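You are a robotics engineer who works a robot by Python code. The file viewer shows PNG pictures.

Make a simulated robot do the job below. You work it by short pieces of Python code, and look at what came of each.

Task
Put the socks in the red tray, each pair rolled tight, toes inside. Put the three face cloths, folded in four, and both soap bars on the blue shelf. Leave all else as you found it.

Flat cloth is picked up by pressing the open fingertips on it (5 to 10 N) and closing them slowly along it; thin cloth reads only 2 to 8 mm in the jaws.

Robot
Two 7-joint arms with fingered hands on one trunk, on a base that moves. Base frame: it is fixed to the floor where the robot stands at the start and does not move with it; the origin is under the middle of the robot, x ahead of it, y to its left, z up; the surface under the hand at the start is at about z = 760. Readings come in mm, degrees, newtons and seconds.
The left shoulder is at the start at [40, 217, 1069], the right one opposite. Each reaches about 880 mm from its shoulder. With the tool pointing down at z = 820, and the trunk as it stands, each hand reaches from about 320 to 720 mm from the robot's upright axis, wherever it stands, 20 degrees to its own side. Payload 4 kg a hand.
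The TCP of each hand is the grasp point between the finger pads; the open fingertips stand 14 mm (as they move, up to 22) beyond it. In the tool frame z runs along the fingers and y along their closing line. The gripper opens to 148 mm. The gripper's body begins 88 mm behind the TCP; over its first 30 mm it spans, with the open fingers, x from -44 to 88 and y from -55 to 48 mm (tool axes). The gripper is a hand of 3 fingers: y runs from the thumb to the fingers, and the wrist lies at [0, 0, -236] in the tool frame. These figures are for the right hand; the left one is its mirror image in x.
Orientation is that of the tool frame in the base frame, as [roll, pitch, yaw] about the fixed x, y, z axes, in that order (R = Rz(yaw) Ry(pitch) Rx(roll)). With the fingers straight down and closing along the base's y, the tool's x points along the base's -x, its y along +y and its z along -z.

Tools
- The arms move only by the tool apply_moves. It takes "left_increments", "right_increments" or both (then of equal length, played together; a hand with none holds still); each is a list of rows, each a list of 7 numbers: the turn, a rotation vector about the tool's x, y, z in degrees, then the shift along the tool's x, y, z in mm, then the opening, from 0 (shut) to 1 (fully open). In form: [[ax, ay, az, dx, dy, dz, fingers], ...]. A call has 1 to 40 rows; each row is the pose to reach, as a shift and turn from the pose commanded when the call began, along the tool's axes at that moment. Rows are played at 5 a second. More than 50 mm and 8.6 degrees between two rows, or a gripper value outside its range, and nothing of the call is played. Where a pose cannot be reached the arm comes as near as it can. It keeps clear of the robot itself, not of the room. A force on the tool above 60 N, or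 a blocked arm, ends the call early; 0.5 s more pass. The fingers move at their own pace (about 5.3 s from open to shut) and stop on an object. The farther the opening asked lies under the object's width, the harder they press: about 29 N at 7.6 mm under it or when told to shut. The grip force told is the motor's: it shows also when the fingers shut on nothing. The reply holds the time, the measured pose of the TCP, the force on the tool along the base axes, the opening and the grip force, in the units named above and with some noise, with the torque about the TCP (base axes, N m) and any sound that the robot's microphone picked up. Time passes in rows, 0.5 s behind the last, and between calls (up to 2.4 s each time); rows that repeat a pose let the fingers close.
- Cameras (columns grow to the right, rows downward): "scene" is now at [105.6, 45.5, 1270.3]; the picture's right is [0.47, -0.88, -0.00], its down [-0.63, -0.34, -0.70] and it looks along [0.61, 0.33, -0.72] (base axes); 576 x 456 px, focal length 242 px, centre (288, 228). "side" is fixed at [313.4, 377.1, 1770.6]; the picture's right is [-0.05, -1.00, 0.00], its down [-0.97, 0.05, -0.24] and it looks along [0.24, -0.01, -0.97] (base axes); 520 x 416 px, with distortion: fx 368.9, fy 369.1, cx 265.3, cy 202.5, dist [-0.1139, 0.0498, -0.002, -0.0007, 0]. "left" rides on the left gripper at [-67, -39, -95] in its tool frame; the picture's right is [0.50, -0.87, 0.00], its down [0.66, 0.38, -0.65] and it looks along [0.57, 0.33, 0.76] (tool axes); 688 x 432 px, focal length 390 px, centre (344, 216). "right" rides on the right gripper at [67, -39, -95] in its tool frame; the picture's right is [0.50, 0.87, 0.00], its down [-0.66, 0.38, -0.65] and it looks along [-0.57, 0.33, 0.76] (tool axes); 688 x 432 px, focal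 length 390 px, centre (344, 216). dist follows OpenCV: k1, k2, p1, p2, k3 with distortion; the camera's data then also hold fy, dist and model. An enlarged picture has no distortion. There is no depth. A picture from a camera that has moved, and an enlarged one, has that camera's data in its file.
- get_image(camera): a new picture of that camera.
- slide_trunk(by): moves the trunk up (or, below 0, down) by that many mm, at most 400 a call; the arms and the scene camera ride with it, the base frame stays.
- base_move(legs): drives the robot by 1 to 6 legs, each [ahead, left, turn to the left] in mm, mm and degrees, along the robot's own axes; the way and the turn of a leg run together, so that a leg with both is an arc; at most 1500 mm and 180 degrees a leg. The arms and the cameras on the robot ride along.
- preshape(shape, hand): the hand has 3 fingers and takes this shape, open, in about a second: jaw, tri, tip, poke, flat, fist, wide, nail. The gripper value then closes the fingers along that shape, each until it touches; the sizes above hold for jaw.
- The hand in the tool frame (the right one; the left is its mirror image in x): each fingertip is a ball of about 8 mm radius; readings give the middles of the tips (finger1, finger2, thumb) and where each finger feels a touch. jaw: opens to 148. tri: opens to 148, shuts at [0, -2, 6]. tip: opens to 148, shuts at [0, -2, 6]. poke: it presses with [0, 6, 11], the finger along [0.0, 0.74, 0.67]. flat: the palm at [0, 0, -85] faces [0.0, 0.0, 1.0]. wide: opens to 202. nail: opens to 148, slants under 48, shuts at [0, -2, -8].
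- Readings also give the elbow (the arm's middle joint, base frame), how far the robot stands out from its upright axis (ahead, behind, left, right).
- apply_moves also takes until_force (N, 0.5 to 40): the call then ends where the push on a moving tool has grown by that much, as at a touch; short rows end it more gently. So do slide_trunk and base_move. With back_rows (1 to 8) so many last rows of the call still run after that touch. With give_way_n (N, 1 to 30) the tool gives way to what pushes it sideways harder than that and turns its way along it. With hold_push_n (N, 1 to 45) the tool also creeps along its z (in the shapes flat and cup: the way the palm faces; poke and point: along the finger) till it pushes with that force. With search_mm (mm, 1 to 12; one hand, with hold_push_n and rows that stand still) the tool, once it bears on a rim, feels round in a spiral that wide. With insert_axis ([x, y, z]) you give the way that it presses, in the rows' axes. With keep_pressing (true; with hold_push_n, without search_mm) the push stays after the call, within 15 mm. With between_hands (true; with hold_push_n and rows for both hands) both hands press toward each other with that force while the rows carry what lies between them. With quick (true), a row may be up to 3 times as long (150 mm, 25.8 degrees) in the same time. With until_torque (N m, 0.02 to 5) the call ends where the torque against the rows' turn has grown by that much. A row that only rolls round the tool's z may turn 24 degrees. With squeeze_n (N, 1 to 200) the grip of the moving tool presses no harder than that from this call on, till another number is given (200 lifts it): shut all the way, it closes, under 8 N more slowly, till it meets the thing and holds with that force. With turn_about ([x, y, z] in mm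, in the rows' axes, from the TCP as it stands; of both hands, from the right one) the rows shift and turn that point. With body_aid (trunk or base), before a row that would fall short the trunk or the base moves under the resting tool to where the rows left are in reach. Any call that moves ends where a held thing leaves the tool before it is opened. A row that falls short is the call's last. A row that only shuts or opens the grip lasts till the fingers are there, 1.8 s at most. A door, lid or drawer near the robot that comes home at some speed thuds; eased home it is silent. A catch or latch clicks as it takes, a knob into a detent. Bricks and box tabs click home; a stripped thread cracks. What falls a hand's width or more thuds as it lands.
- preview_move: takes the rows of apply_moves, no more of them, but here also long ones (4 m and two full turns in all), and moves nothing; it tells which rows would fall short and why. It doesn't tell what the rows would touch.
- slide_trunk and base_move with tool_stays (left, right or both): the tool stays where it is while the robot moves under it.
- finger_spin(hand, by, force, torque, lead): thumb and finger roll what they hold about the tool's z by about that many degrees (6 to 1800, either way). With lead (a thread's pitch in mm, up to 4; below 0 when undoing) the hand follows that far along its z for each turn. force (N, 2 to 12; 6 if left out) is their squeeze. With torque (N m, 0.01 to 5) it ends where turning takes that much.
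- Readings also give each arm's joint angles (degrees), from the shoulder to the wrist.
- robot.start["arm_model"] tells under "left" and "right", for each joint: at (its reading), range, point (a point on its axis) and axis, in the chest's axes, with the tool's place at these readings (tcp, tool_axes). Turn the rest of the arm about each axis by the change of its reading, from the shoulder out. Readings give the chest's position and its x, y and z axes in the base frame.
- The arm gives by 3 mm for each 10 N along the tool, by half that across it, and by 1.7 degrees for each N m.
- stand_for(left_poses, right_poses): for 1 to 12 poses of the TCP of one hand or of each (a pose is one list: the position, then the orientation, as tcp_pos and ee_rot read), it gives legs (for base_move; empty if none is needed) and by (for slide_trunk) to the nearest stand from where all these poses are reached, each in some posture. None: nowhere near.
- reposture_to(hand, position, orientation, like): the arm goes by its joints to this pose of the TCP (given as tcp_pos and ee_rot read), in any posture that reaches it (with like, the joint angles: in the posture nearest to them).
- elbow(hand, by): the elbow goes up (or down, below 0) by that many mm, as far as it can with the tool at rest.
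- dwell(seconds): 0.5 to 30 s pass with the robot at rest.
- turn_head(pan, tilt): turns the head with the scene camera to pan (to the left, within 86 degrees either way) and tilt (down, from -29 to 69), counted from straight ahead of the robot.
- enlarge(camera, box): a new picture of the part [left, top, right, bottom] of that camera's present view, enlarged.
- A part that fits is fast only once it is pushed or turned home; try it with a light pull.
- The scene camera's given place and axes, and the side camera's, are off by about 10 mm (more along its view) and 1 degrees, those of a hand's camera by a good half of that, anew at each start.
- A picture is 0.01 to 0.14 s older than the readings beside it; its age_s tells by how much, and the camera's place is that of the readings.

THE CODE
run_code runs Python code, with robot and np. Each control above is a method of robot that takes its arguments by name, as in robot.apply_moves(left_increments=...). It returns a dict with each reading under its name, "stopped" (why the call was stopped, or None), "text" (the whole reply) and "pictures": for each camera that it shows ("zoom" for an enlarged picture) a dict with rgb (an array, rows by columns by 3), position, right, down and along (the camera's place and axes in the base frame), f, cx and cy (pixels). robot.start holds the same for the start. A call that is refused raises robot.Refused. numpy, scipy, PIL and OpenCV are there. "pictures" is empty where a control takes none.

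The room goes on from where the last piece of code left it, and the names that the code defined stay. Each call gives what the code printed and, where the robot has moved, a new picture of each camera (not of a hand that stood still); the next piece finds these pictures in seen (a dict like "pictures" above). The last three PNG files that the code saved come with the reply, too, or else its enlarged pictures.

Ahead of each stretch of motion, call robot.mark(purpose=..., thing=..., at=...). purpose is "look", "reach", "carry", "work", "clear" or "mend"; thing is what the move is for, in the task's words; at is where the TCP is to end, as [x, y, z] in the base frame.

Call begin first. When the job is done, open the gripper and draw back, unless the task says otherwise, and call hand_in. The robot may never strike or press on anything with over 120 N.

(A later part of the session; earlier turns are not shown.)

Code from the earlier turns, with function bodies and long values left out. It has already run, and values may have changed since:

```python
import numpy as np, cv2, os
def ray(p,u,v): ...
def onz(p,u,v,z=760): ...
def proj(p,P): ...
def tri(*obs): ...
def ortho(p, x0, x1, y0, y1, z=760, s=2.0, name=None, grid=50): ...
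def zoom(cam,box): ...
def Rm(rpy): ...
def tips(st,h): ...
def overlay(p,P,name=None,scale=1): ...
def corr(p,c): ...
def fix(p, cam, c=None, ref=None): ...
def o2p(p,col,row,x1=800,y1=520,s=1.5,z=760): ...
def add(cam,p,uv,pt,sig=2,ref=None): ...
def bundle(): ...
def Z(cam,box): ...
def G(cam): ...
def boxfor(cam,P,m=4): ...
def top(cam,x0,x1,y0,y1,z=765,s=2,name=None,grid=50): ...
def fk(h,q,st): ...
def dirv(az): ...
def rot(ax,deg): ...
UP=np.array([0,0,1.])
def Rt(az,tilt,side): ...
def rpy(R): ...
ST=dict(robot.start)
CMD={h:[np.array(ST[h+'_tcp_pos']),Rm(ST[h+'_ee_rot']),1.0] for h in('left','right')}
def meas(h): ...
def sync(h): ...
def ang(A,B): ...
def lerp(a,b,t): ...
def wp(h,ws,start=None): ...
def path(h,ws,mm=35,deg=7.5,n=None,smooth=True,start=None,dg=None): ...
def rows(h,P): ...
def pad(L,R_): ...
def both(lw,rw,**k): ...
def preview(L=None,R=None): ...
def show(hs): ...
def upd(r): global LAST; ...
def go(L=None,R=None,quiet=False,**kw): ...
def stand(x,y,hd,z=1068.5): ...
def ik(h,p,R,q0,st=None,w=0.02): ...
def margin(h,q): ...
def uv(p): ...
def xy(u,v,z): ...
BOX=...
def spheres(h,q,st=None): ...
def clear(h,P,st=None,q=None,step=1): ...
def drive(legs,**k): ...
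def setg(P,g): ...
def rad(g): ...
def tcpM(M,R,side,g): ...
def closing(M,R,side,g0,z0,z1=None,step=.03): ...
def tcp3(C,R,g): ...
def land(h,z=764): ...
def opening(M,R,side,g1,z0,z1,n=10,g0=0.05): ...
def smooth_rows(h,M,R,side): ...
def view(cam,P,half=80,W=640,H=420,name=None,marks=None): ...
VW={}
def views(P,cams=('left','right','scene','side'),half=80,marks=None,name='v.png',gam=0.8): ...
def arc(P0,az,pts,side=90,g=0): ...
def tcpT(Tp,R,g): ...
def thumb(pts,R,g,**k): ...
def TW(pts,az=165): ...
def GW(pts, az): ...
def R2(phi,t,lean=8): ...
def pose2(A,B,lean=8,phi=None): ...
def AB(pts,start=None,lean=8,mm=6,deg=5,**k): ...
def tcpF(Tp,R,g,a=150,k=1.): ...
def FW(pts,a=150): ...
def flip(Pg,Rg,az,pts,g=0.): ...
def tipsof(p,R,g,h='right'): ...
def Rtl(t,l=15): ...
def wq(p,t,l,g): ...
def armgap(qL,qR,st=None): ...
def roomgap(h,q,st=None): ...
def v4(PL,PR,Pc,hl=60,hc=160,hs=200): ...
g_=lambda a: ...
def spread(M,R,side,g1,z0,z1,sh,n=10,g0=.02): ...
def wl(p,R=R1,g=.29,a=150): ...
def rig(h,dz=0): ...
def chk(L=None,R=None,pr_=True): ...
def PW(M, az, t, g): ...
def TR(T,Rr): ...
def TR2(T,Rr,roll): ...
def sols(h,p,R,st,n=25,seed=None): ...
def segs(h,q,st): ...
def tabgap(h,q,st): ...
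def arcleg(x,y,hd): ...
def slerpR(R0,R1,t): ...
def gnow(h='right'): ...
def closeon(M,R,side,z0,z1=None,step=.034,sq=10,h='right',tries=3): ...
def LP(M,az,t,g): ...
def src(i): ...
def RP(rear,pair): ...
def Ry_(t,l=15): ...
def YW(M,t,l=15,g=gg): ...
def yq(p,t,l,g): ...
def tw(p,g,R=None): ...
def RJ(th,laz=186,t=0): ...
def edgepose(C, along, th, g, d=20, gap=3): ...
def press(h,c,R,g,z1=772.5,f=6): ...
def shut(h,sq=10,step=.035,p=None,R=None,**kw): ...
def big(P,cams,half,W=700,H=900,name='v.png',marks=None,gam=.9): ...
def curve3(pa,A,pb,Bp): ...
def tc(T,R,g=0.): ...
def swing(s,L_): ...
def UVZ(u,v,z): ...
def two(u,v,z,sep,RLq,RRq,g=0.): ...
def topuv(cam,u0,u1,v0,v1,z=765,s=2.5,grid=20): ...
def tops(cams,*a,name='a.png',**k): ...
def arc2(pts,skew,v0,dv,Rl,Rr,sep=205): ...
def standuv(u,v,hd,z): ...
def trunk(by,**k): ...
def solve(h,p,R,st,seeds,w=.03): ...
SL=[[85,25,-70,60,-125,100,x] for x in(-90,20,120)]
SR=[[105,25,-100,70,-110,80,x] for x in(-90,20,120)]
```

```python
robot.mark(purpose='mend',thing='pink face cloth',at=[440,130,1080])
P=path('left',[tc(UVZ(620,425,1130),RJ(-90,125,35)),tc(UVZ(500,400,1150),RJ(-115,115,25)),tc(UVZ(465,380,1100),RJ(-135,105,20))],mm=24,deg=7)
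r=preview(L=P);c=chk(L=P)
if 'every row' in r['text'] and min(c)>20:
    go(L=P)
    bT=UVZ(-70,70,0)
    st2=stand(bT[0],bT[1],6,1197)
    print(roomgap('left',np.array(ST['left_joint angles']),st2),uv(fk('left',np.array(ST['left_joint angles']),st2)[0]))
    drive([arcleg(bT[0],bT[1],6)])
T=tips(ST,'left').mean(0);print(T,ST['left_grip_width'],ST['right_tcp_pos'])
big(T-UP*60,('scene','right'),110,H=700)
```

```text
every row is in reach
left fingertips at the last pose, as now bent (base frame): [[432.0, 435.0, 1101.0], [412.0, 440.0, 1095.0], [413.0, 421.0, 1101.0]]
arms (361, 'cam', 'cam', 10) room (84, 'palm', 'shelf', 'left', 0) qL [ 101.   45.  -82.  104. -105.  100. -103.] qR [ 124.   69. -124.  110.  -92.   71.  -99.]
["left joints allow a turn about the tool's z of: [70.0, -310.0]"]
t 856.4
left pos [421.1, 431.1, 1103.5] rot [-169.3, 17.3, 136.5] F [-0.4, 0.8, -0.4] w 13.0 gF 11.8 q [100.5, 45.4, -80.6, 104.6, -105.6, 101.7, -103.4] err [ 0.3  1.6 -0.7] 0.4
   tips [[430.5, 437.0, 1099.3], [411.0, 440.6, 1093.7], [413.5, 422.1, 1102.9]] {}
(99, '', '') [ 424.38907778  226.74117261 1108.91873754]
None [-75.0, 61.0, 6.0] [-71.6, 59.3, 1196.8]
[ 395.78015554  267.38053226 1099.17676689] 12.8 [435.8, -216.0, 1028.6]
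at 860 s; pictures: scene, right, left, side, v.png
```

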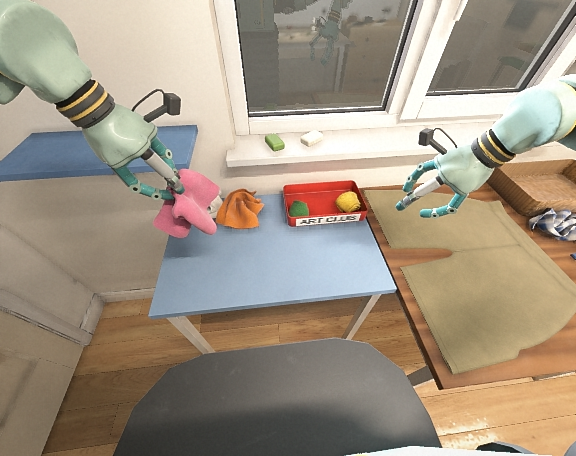

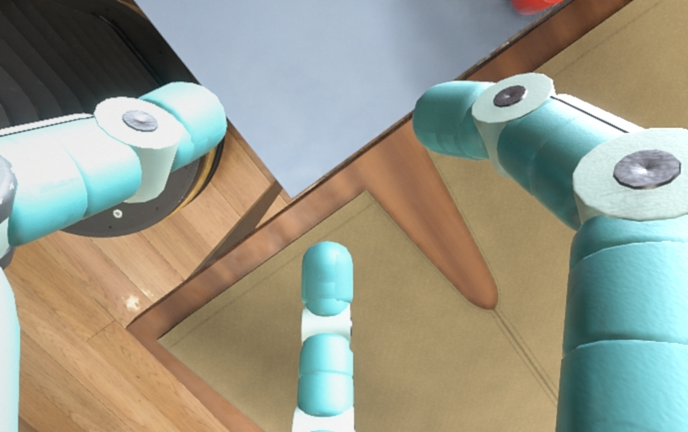

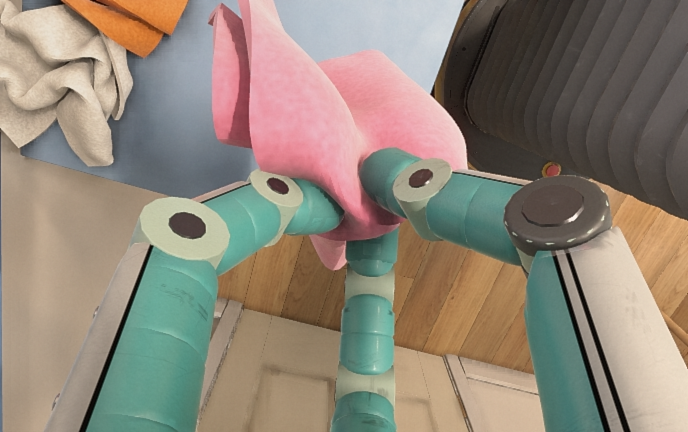

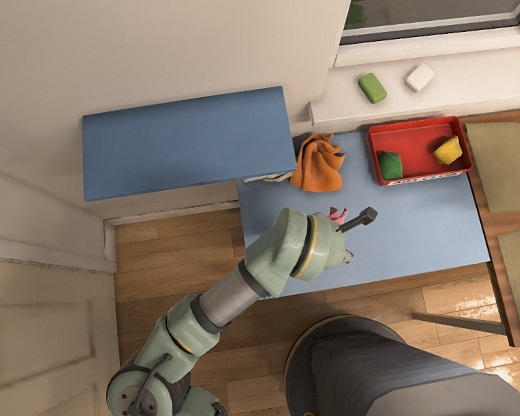

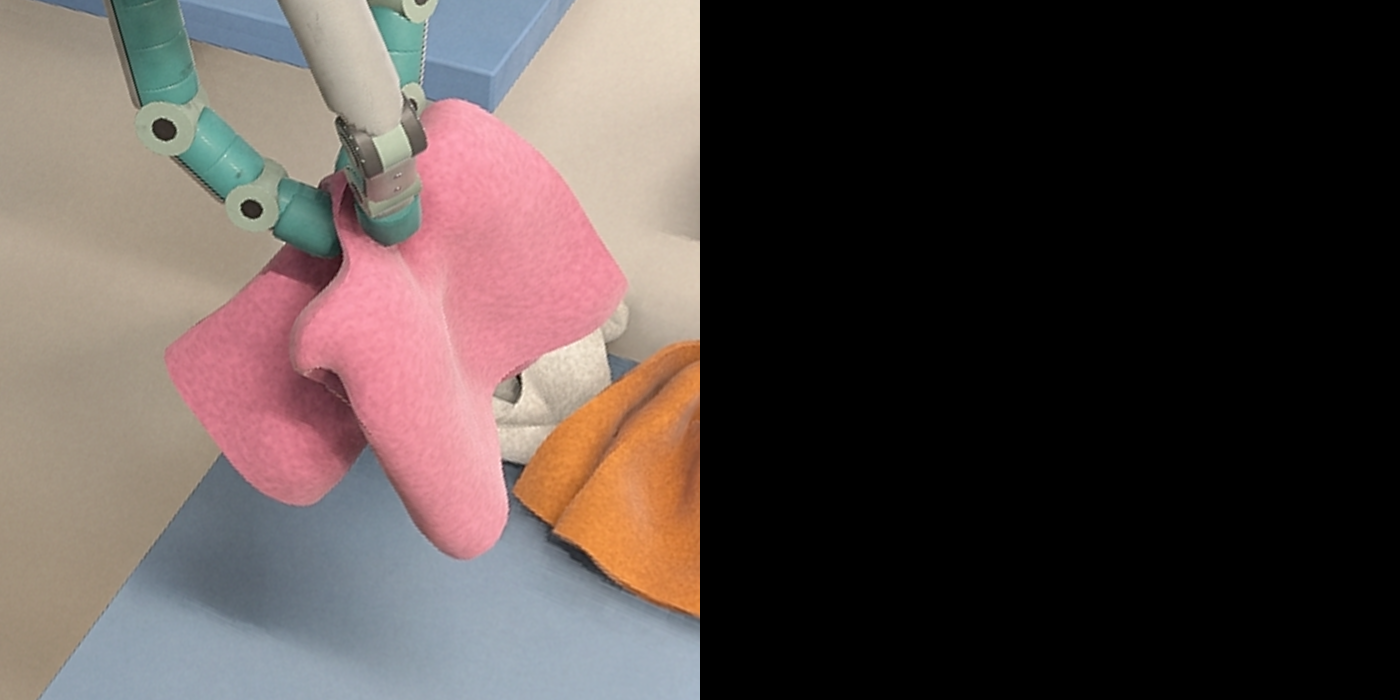

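```python
lw=[tc([455,100,1070],RJ(-178,105,15))]
rw=[(np.array([445,-125,975.]),RJ(6,262,48),.3)]
B=both(lw,rw,mm=20,deg=7.5,dg=.036)
r=preview(**B);c=chk(**B)
if 'every row' in r['text'] and min(c)>20: go(**B)
T=tips(ST,'left').mean(0)
big(T-UP*70,('scene','right'),110,H=700)
```

```text
every row is in reach
left fingertips at the last pose, as now bent (base frame): [[466.0, 102.0, 1073.0], [455.0, 117.0, 1065.0], [444.0, 101.0, 1070.0]]
right fingertips at the last pose, as now bent (base frame): [[432.0, -142.0, 945.0], [422.0, -99.0, 991.0], [483.0, -119.0, 978.0]]
arms (217, 'cam', 'palm', 15) room (99, '', '', 'left', 0) qL [ 101.   17.  -88.   84. -106.   98. -146.] qR [ 104.   63. -122.  101.  -51.   47.   -7.]
["left joints allow a turn about the tool's z of: [20.0, -340.0]", "right joints allow a turn about the tool's z of: [190.0, -170.0]"]
t 864.1
left pos [454.8, 102.4, 1073.9] rot [176.6, 14.6, 91.8] F [-0.7, 0.6, 0.5] w 12.2 gF 12.8 q [101.8, 17.0, -88.5, 85.2, -105.8, 97.1, -144.4] err [ 0.1  1.3 -0.4] 0.2
   tips [[466.5, 103.8, 1073.9], [454.9, 116.8, 1064.8], [445.3, 100.6, 1070.2]] {}
right pos [445.2, -123.8, 975.6] rot [-164.7, 46.2, -77.4] F [-0.3, -0.3, 1.2] w 44.9 gF 0.1 q [104.7, 64.2, -122.0, 101.8, -52.1, 47.3, -6.1] err [0.2 1.2 0.6] 0.2
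   tips [[434.2, -137.9, 949.1], [426.0, -101.8, 987.9], [474.8, -117.4, 977.7]] {}
at 865 s; pictures: scene, right, left, side, v.png
```

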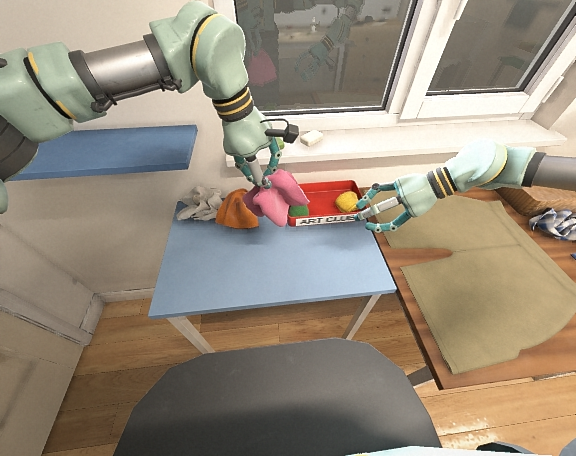

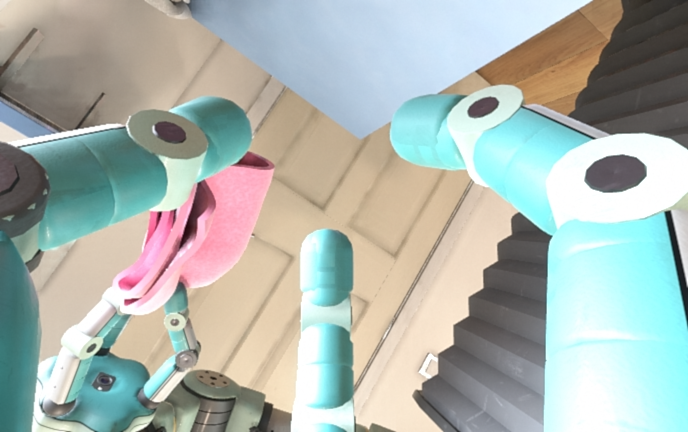

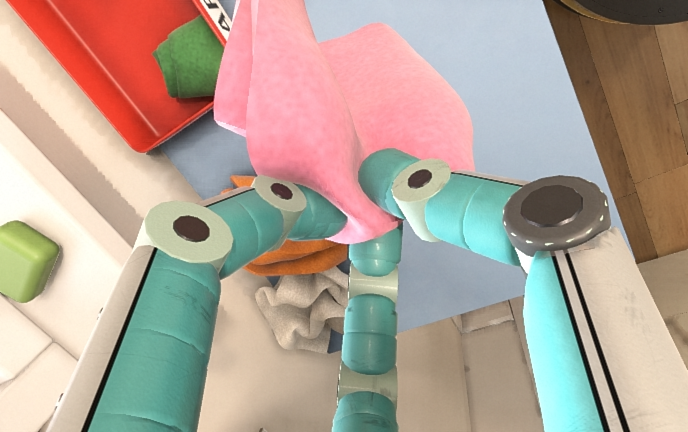

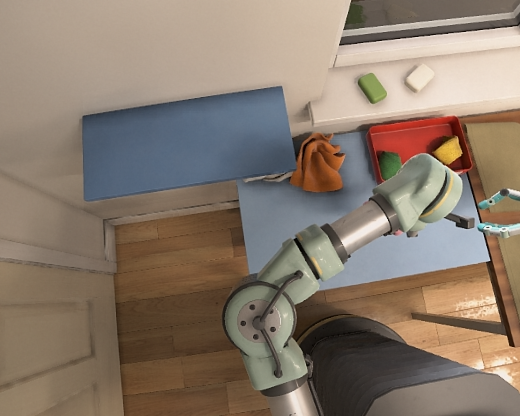

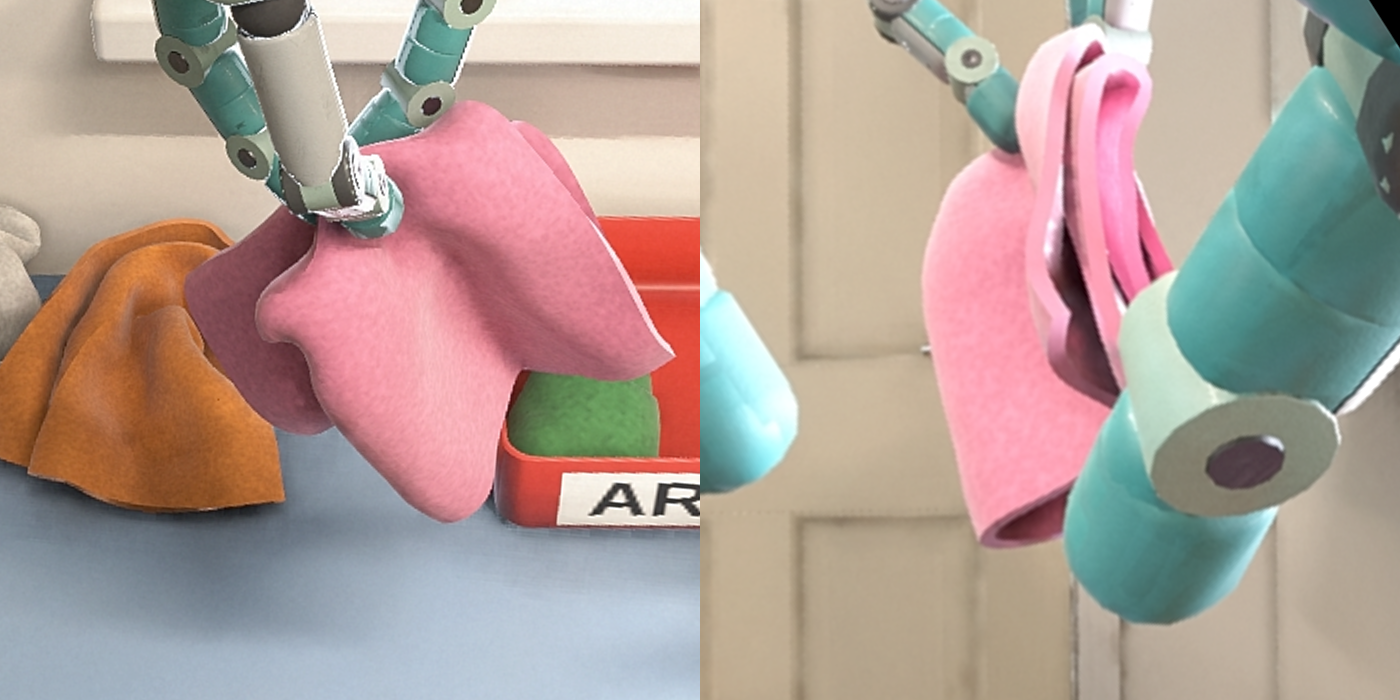

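```python
Xc,e=tri((VW['scene'],675,355),(VW['right'],355,362));print(Xc,e)
for o in curve3(VW['right'],[(358,315),(340,270),(345,215),(350,150)],VW['scene'],[(675,355),(640,300),(600,235),(550,165),(490,105)]):print('up',o)
for o in curve3(VW['right'],[(372,385),(395,398),(412,405)],VW['scene'],[(675,355),(650,373),(600,381),(560,376),(525,370)]):print('low',o)
views(Xc+[0,15,5],cams=('left','right','scene','side'),half=50)
```

```text
[464.    5.4 997.5] [2.1, 2.1]
up (array([ 463. ,    9. , 1006.5]), [0.0, 0.0])
up (array([ 458.7,   13.6, 1017.1]), [0.1, 0.1])
up (array([ 459.2,   21.8, 1030.6]), [0.1, 0.1])
up (array([ 459.8,   32.4, 1048.1]), [0.0, 0.0])
low (array([466.1,  11.1, 990.8]), [0.0, 0.0])
low (array([471.3,   8.7, 988. ]), [0.0, 0.0])
low (array([475.1,   6.6, 986.5]), [0.0, 0.0])
at 865 s; pictures: v.png
```

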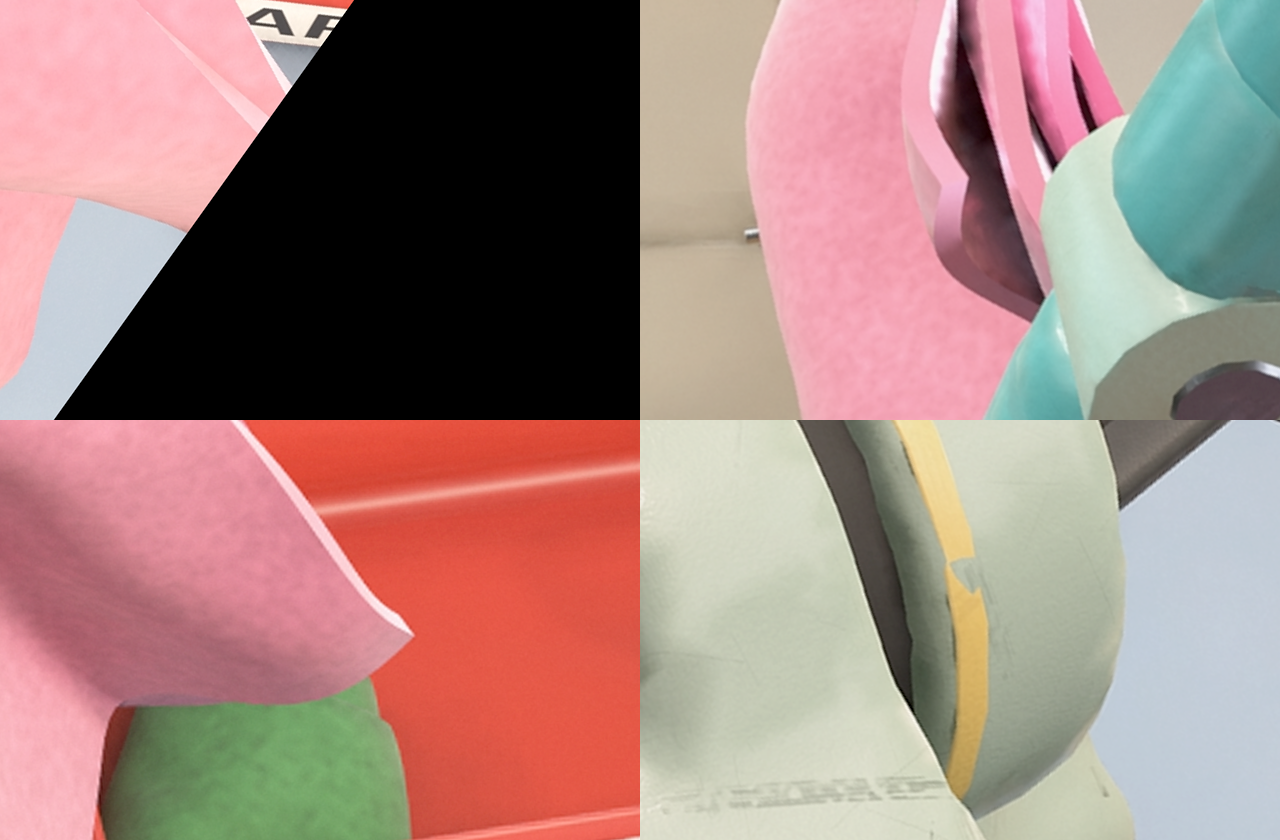

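```python
Xc,e=tri((VW['scene'],412,213),(VW['right'],327,181));print(Xc,e)
for o in curve3(VW['right'],[(305,150),(283,110),(283,60),(292,10)],VW['scene'],[(412,213),(370,175),(325,115),(285,60),(240,0)]):print('up',o)
for o in curve3(VW['scene'],[(370,258),(330,276),(280,284),(200,283),(130,283)],VW['right'],[(327,181),(312,215),(308,250),(330,280),(390,315)]):print('low',o)
pl_=G('left');print(proj(VW['left'],[Xc,Xc+[0,15,25]]))
for o in curve3(VW['left'],[(245,35),(268,70),(288,98)],VW['right'],[(340,0),(365,110),(385,200),(410,280)]):print('inner',o)
```

```text
[ 463.8    6.2 1004.5] [2.7, 2.7]
up (array([ 462. ,   13. , 1011.4]), [0.0, 0.0])
up (array([ 458.6,   15.1, 1017.7]), [0.0, 0.0])
up (array([ 458.3,   19.4, 1025.9]), [0.0, 0.0])
up (array([ 459.3,   24.1, 1034.4]), [0.0, 0.0])
low (array([465.3,  12.4, 991.1]), [0.8, 0.8])
low (array([464.3,  19. , 990.3]), [1.9, 1.9])
low (array([463.8,  27. , 990. ]), [2.1, 2.1])
low (array([463.9,  39.6, 990.3]), [1.3, 1.3])
low (array([463.9,  50.6, 990.5]), [0.7, 0.7])
[[410.13567138 223.01975319]
 [362.67656561 162.71178669]]
inner (array([ 470. ,   41.1, 1040.1]), [3.8, 3.8])
inner (array([ 468.5,   37.3, 1038.8]), [2.0, 2.0])
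inner (array([ 467.2,   34. , 1037.7]), [0.6, 0.6])
at 865 s; pictures: none, as the robot has not moved
```

```python
RX=RJ(0,268,70);gX=.25
T=np.array([469.5-rad(gX),22,1006]);pT=T-RX[:,2]*6
P=path('right',[(pT-RX[:,2]*50,RX,gX),(pT-RX[:,2]*24,RX,gX)],mm=16,deg=6,dg=.036)
r=preview(R=P);c=chk(R=P);print(tipsof(pT,RX,gX).round())
if 'every row' in r['text'] and min(c)>20:
    robot.mark(purpose='mend',thing='pink face cloth, a corner',at=[462,18,1008])
    go(R=P)
views(Xc+[0,10,2],cams=('right','scene'),half=50,marks=tipsof(pT,RX,gX))
```

```text
every row is in reach
right fingertips at the last pose, as now bent (base frame): [[427.0, -9.0, 988.0], [425.0, 10.0, 1038.0], [472.0, 0.0, 1015.0]]
arms (137, 'cam', 'palm', 8) room (99, '', '', 'right', 0) qL [ 102.   17.  -88.   85. -106.   97. -144.] qR [  88.   56. -106.  100.  -26.   41.  -13.]
[[ 430.   14.  984.]
 [ 429.   30. 1027.]
 [ 469.   21. 1007.]]
["right joints allow a turn about the tool's z of: [220.0, -180.0]"]
t 867.5
right pos [442.1, -5.1, 1015.9] rot [-174.5, 69.6, -86.0] F [-0.3, -0.2, 2.3] w 35.7 gF 0.1 q [87.7, 56.7, -104.6, 101.1, -27.9, 40.8, -12.0] err [ 0.1  1.1 -0.4] 0.3
   tips [[430.0, -7.2, 991.8], [429.2, 9.5, 1035.3], [468.2, -0.1, 1015.0]] {}
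at 868 s; pictures: scene, right, side, v.png
```

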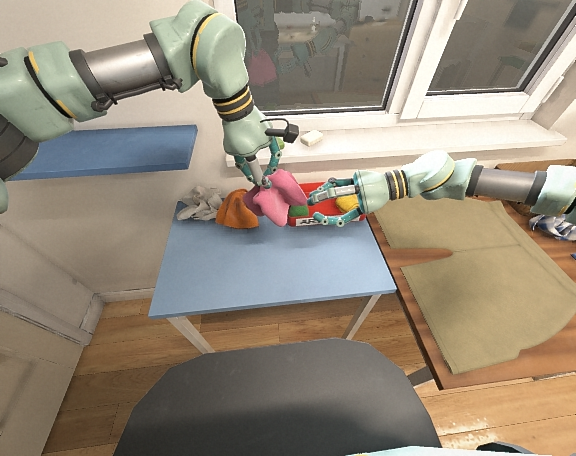

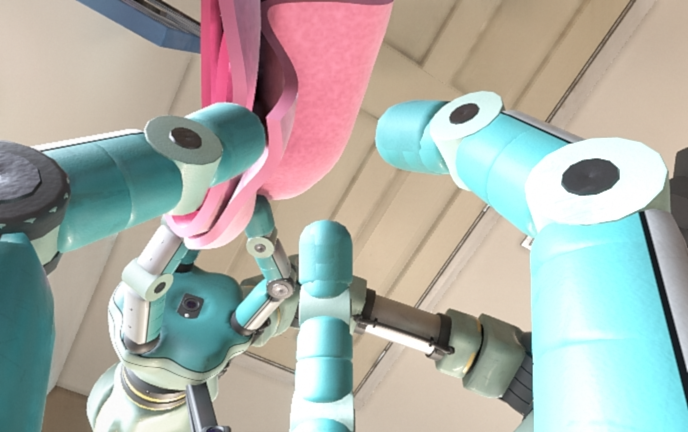

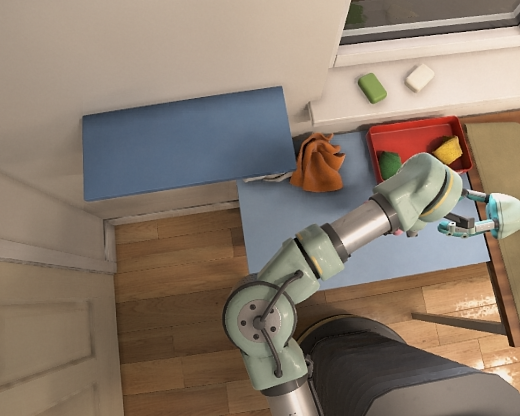

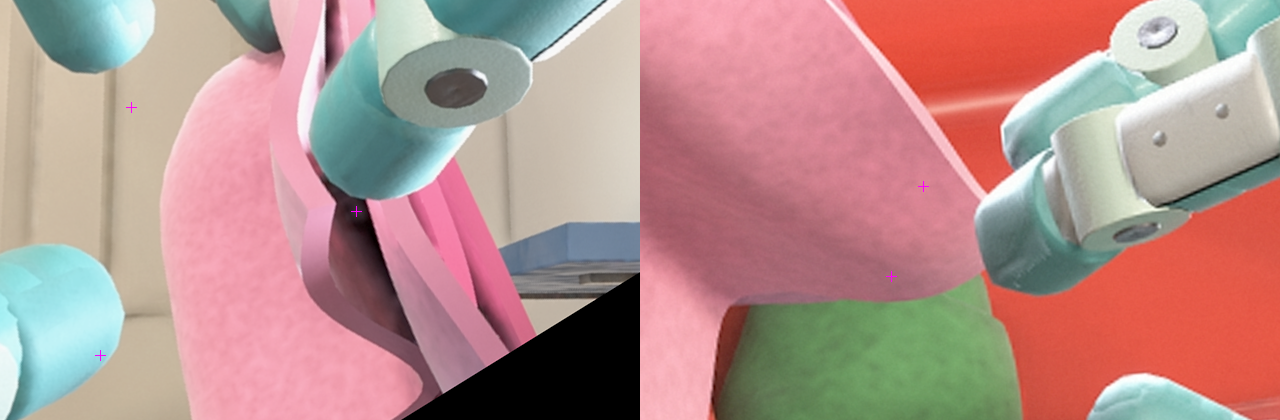

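```python
th_=np.array([471.,22,1005.5])
P=path('right',[(tcpF(th_,RX,gX,-90),RX,gX)],mm=6)
go(R=P,quiet=True)
views(Xc+[0,10,2],cams=('right','scene'),half=50,name='a.png')
```

```text
at 869 s; pictures: scene, right, side, a.png
```

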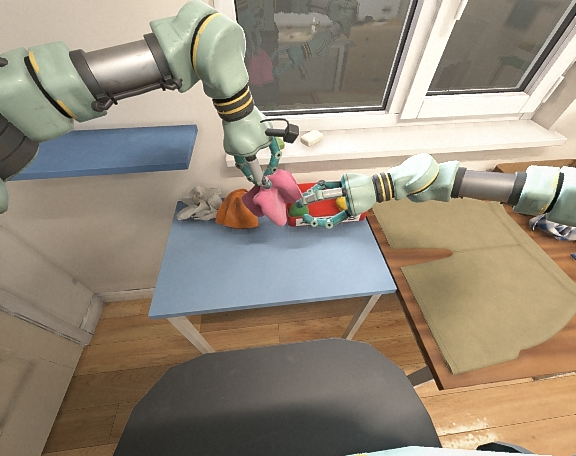

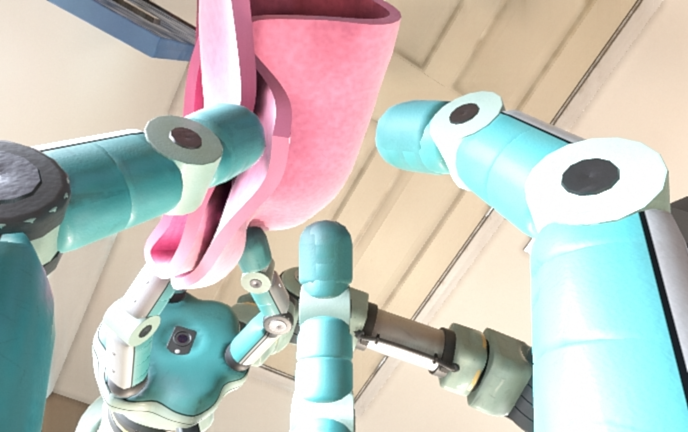

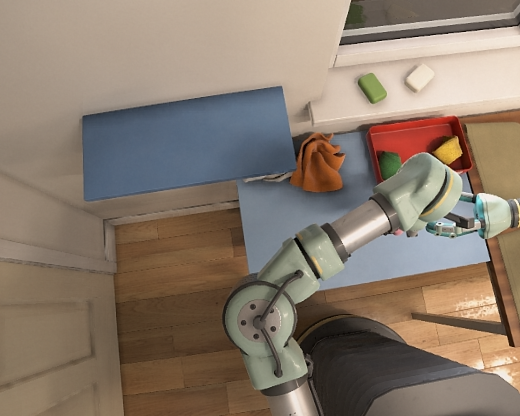

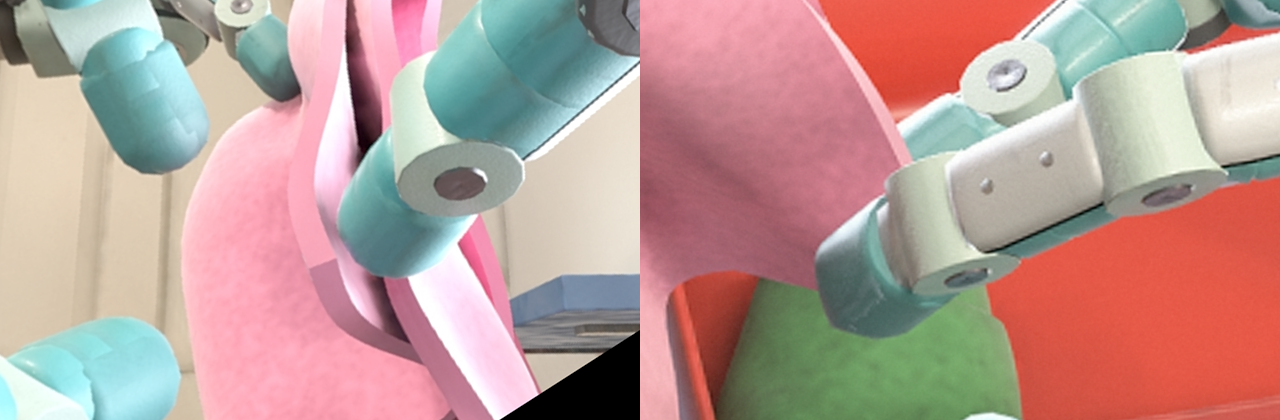

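```python
for x_ in(458,461,464):
    o,d=ray(VW['right'],322,264);print((o+d*(x_-o[0])/d[0]).round(1))
for o in curve3(VW['scene'],[(268,165),(245,115),(215,70),(185,20)],VW['right'],[(322,264),(303,210),(303,140),(315,90),(322,20)]):print('up',o)
print(tips(ST,'right').round(1))
```

```text
[ 458.    80.8 1008.7]
[ 461.    49.1 1003.4]
[464.   17.3 998.2]
up (array([ 460. ,   24.6, 1020.4]), [0.0, 0.0])
up (array([ 461.3,   27.9, 1029.8]), [0.0, 0.0])
up (array([ 461.8,   32.2, 1038.7]), [0.0, 0.0])
up (array([ 462.1,   36.4, 1048.7]), [0.0, 0.0])
[[ 432.9   16.   982.6]
 [ 432.1   32.7 1026.1]
 [ 471.2   23.1 1005.8]]
at 869 s; pictures: none, as the robot has not moved
```

```python
W=[([467,23,1004.5],.215),([464,25,1004],.18),([463,28,1003],.145),([463,31,1003],.11),([463,32,1003],.075)]
P=[[tcpF(np.array(t,float),RX,g+.02,-90),RX,g] for t,g in W]
pe=tcpF(np.array([464,32,1003.]),RX,.04,-90)
P+=[[pe,RX,0.]]*3
r=go(R=P,squeeze_n=10)
views(Xc+[0,15,0],cams=('right','scene'),half=50,name='a.png')
```

```text
['left_mean force: [-0.43, 0.9, -0.4]', 'right_mean force: [-0.16, 0.53, 1.97]', "right joints allow a turn about the tool's z of: [230.0, -180.0]"]
t 871.6
right pos [452.9, 28.0, 1004.7] rot [-174.4, 69.5, -85.9] F [-0.6, 0.3, 2.3] w 0.0 gF 10.2 q [85.6, 51.5, -104.1, 98.7, -26.7, 37.1, -11.4] err [0.  1.4 0. ] 0.4
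   tips [[448.4, 32.0, 993.9], [447.4, 38.1, 1011.7], [462.6, 35.0, 1002.6]] {}
at 876 s; pictures: scene, right, side, a.png
```

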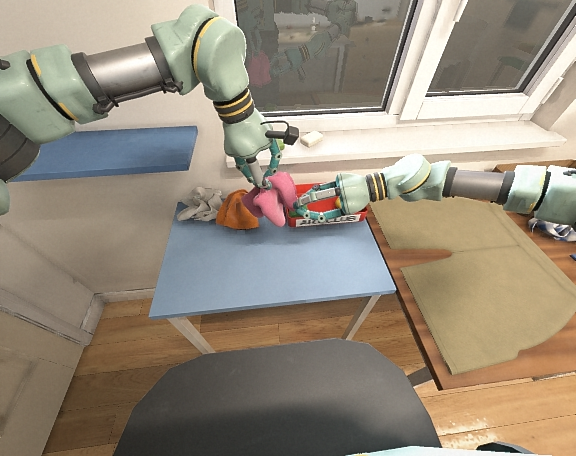

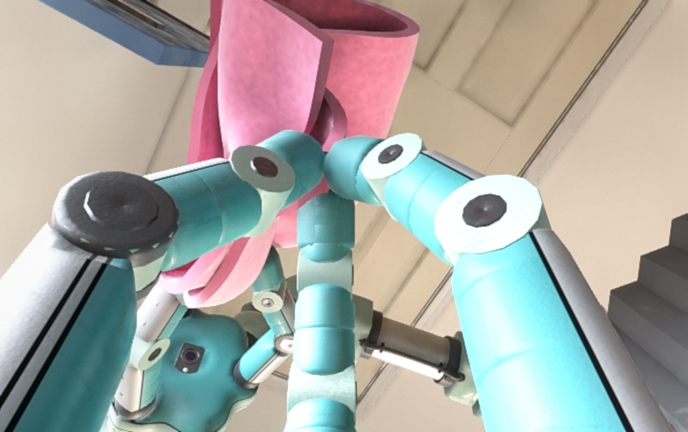

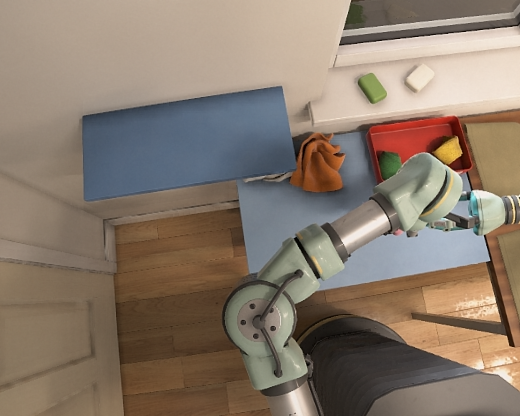

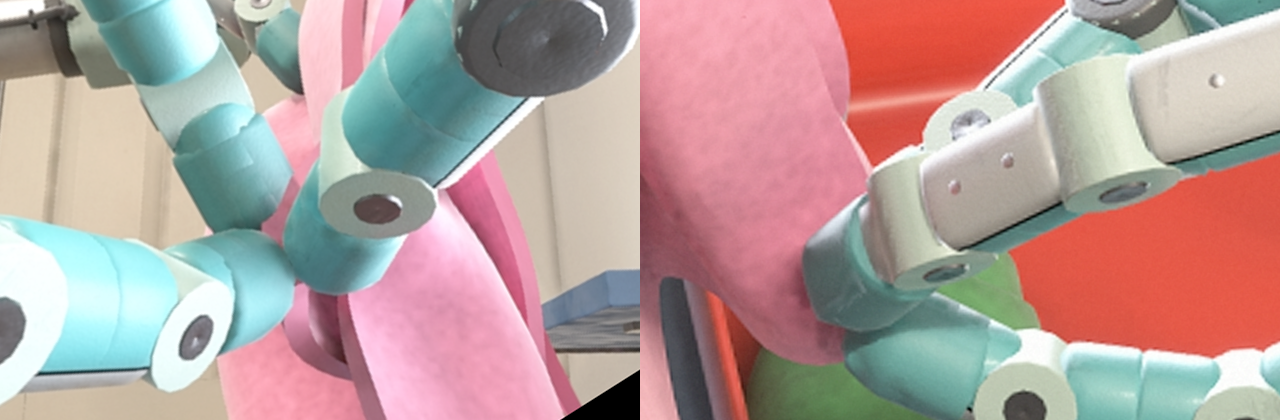

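```python
p0=CMD['right'][0].copy()
P=path('right',[(p0+[0,-25,0],RX,.1),(p0+[12,-70,-25],RX,.3)],mm=12,dg=.04)
go(R=P,quiet=True)
big([475,20,985],('scene','right'),70,H=700)
```

```text
at 881 s; pictures: scene, right, side, v.png
```

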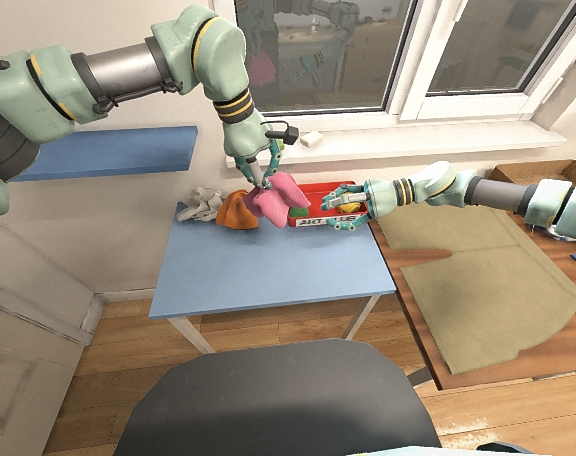

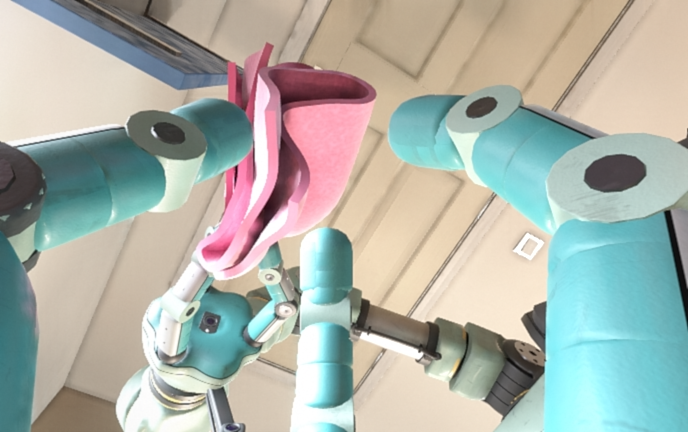

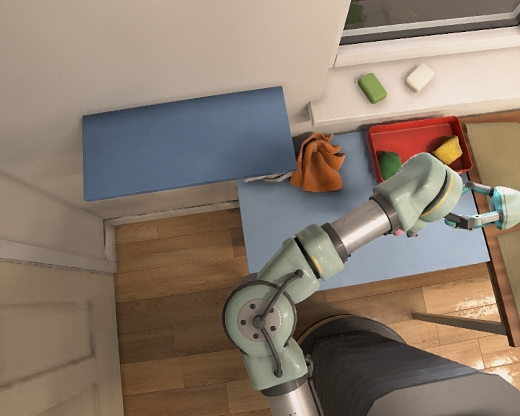

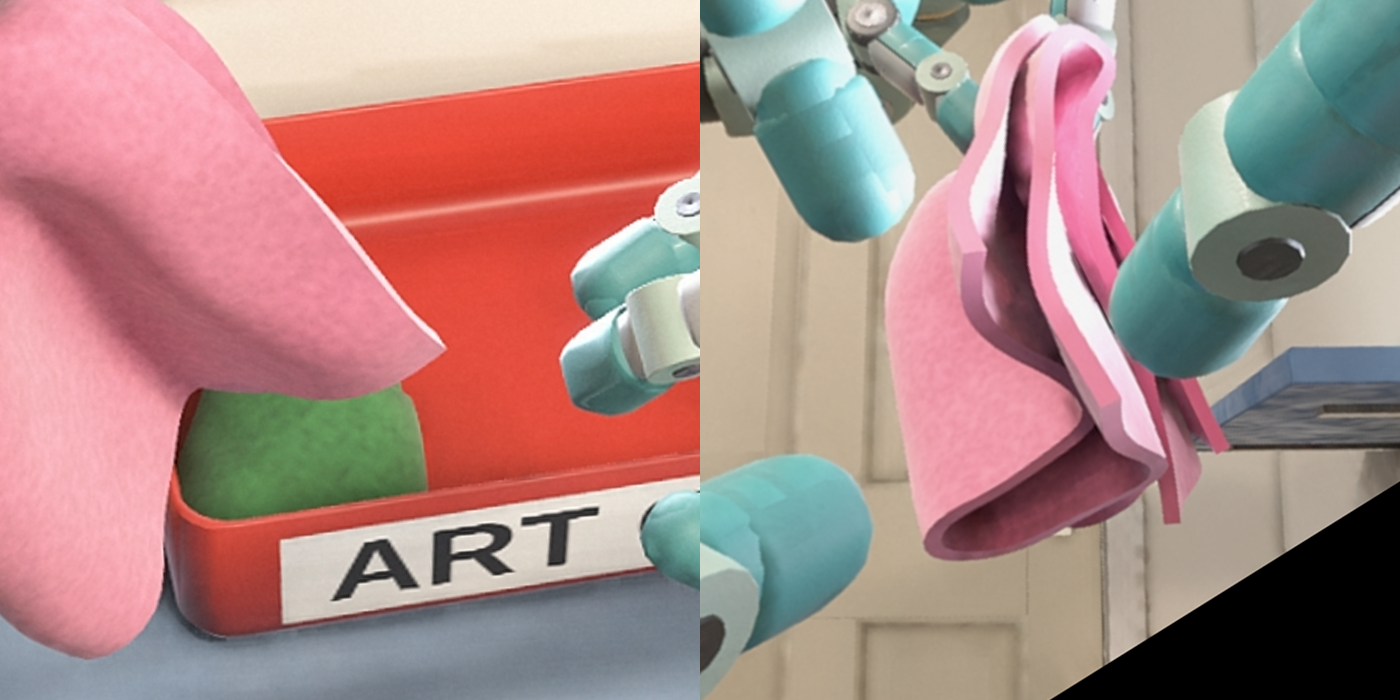

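```python
vr1=VW['right']
RX=RJ(-30,268,88);gX=.18
P=path('right',[(np.array([484,-22,982.]),RX,gX)],mm=10,deg=6,dg=.036)
r=preview(R=P);c=chk(R=P)
if 'every row' in r['text'] and min(c)>20: go(R=P)
big([478,20,982],('scene','right'),60,H=700)
```

```text
every row is in reach
right fingertips at the last pose, as now bent (base frame): [[459.0, -15.0, 966.0], [483.0, -14.0, 1012.0], [511.0, -18.0, 968.0]]
arms (196, 'cam', 'palm', 0) room (99, '', '', 'right', 0) qL [ 102.   17.  -89.   85. -106.   97. -145.] qR [ 70.  50. -96.  78. -11.  63. -17.]
["right joints allow a turn about the tool's z of: [220.0, -180.0]"]
t 883.0
right pos [484.6, -21.0, 982.4] rot [94.3, 61.9, -178.1] F [0.1, 1.0, 2.4] w 26.4 gF 0.1 q [71.3, 50.3, -97.8, 79.1, -9.0, 62.7, -17.8] err [0.6 1.  0.4] 0.1
   tips [[467.7, -15.9, 972.3], [483.8, -15.1, 1000.3], [503.0, -16.9, 973.2]] {}
at 883 s; pictures: scene, right, side, v.png
```

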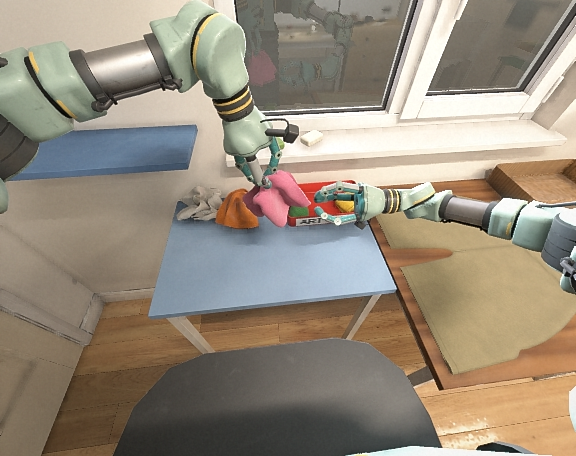

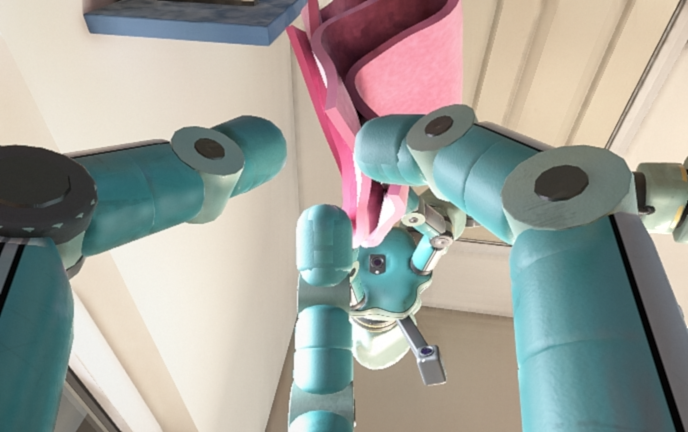

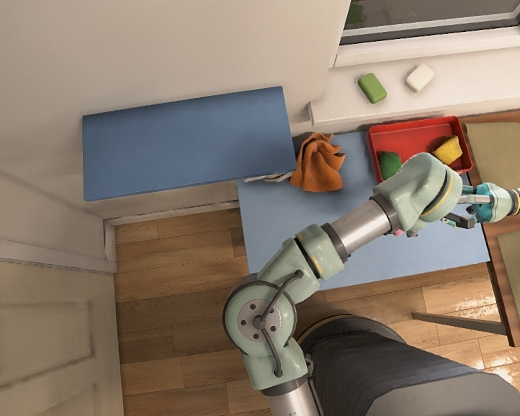

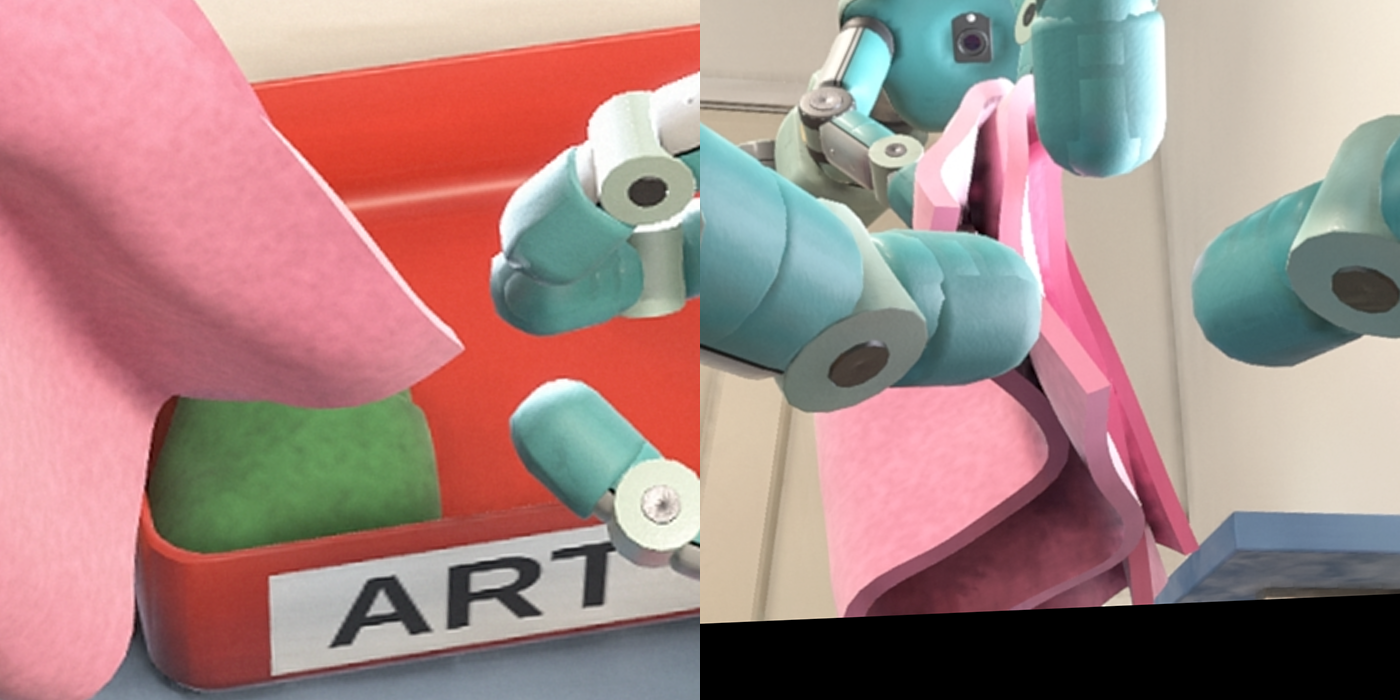

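```python
vr2=VW['right']
print('outer',tri((vr1,275,252),(vr2,243,207)))
print('inner',tri((vr1,410,402),(vr2,399,392)))
print('c4',tri((vr1,522,450),(vr2,490,552)))
for o in curve3(vr2,[(370,350),(340,310),(315,250),(308,200)],vr1,[(410,402),(375,350),(345,300),(337,240),(340,150),(345,70)]):print('inner up',o)
for o in curve3(vr2,[(395,440),(405,475),(432,520)],vr1,[(410,402),(415,425),(440,448),(460,465)]):print('inner low',o)
print(vr1['position'],vr2['position'])
```

```text
outer (array([ 461.1,    6.6, 1002. ]), [1.0, 1.0])
inner (array([486.5,  21.3, 974.6]), [0.3, 0.3])
c4 (array([516.5, 127.1, 972.4]), [0.4, 0.4])
inner up (array([481.5,  21.4, 982.7]), [0.0, 0.0])
inner up (array([476.1,  23.5, 991.8]), [0.0, 0.0])
inner up (array([ 471. ,   32.4, 1010.2]), [0.0, 0.0])
inner up (array([ 467.4,   63.1, 1044.4]), [0.0, 0.0])
inner low (array([486.5,  43.2, 974.2]), [0.0, 0.0])
inner low (array([488.9,  54.6, 971. ]), [0.0, 0.0])
inner low (array([495.3,  70.4, 966.1]), [0.0, 0.0])
[ 494.26187403 -151.21840344  953.02503467] [ 478.66788694 -115.53285148  915.3362524 ]
at 883 s; pictures: none, as the robot has not moved
```

```python
T=np.array([480.5,35,985.]);nrm=np.array([.87,0,.5])
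pa=T+nrm*4.5-RX[:,2]*6-[.5,1,.4]
P=path('right',[(pa-RX[:,2]*28,RX,gX),(pa,RX,gX)],mm=8)
go(R=P,quiet=True);show(['right'])
big([478,25,985],('scene','right'),50,H=700,name='a.png')
```

```text
right pos [484.0, 29.3, 986.7] rot [94.3, 62.0, -178.1] F [-0.1, 0.9, 2.6] w 25.8 gF 0.1 q [71.2, 46.3, -96.5, 82.2, -6.5, 54.2, -14.8] err [ 0.3  1.3 -0.4] 0.1
   tips [[466.1, 35.4, 975.5], [483.1, 36.4, 1007.9], [502.4, 34.2, 976.6]] {}
at 885 s; pictures: scene, right, side, a.png
```

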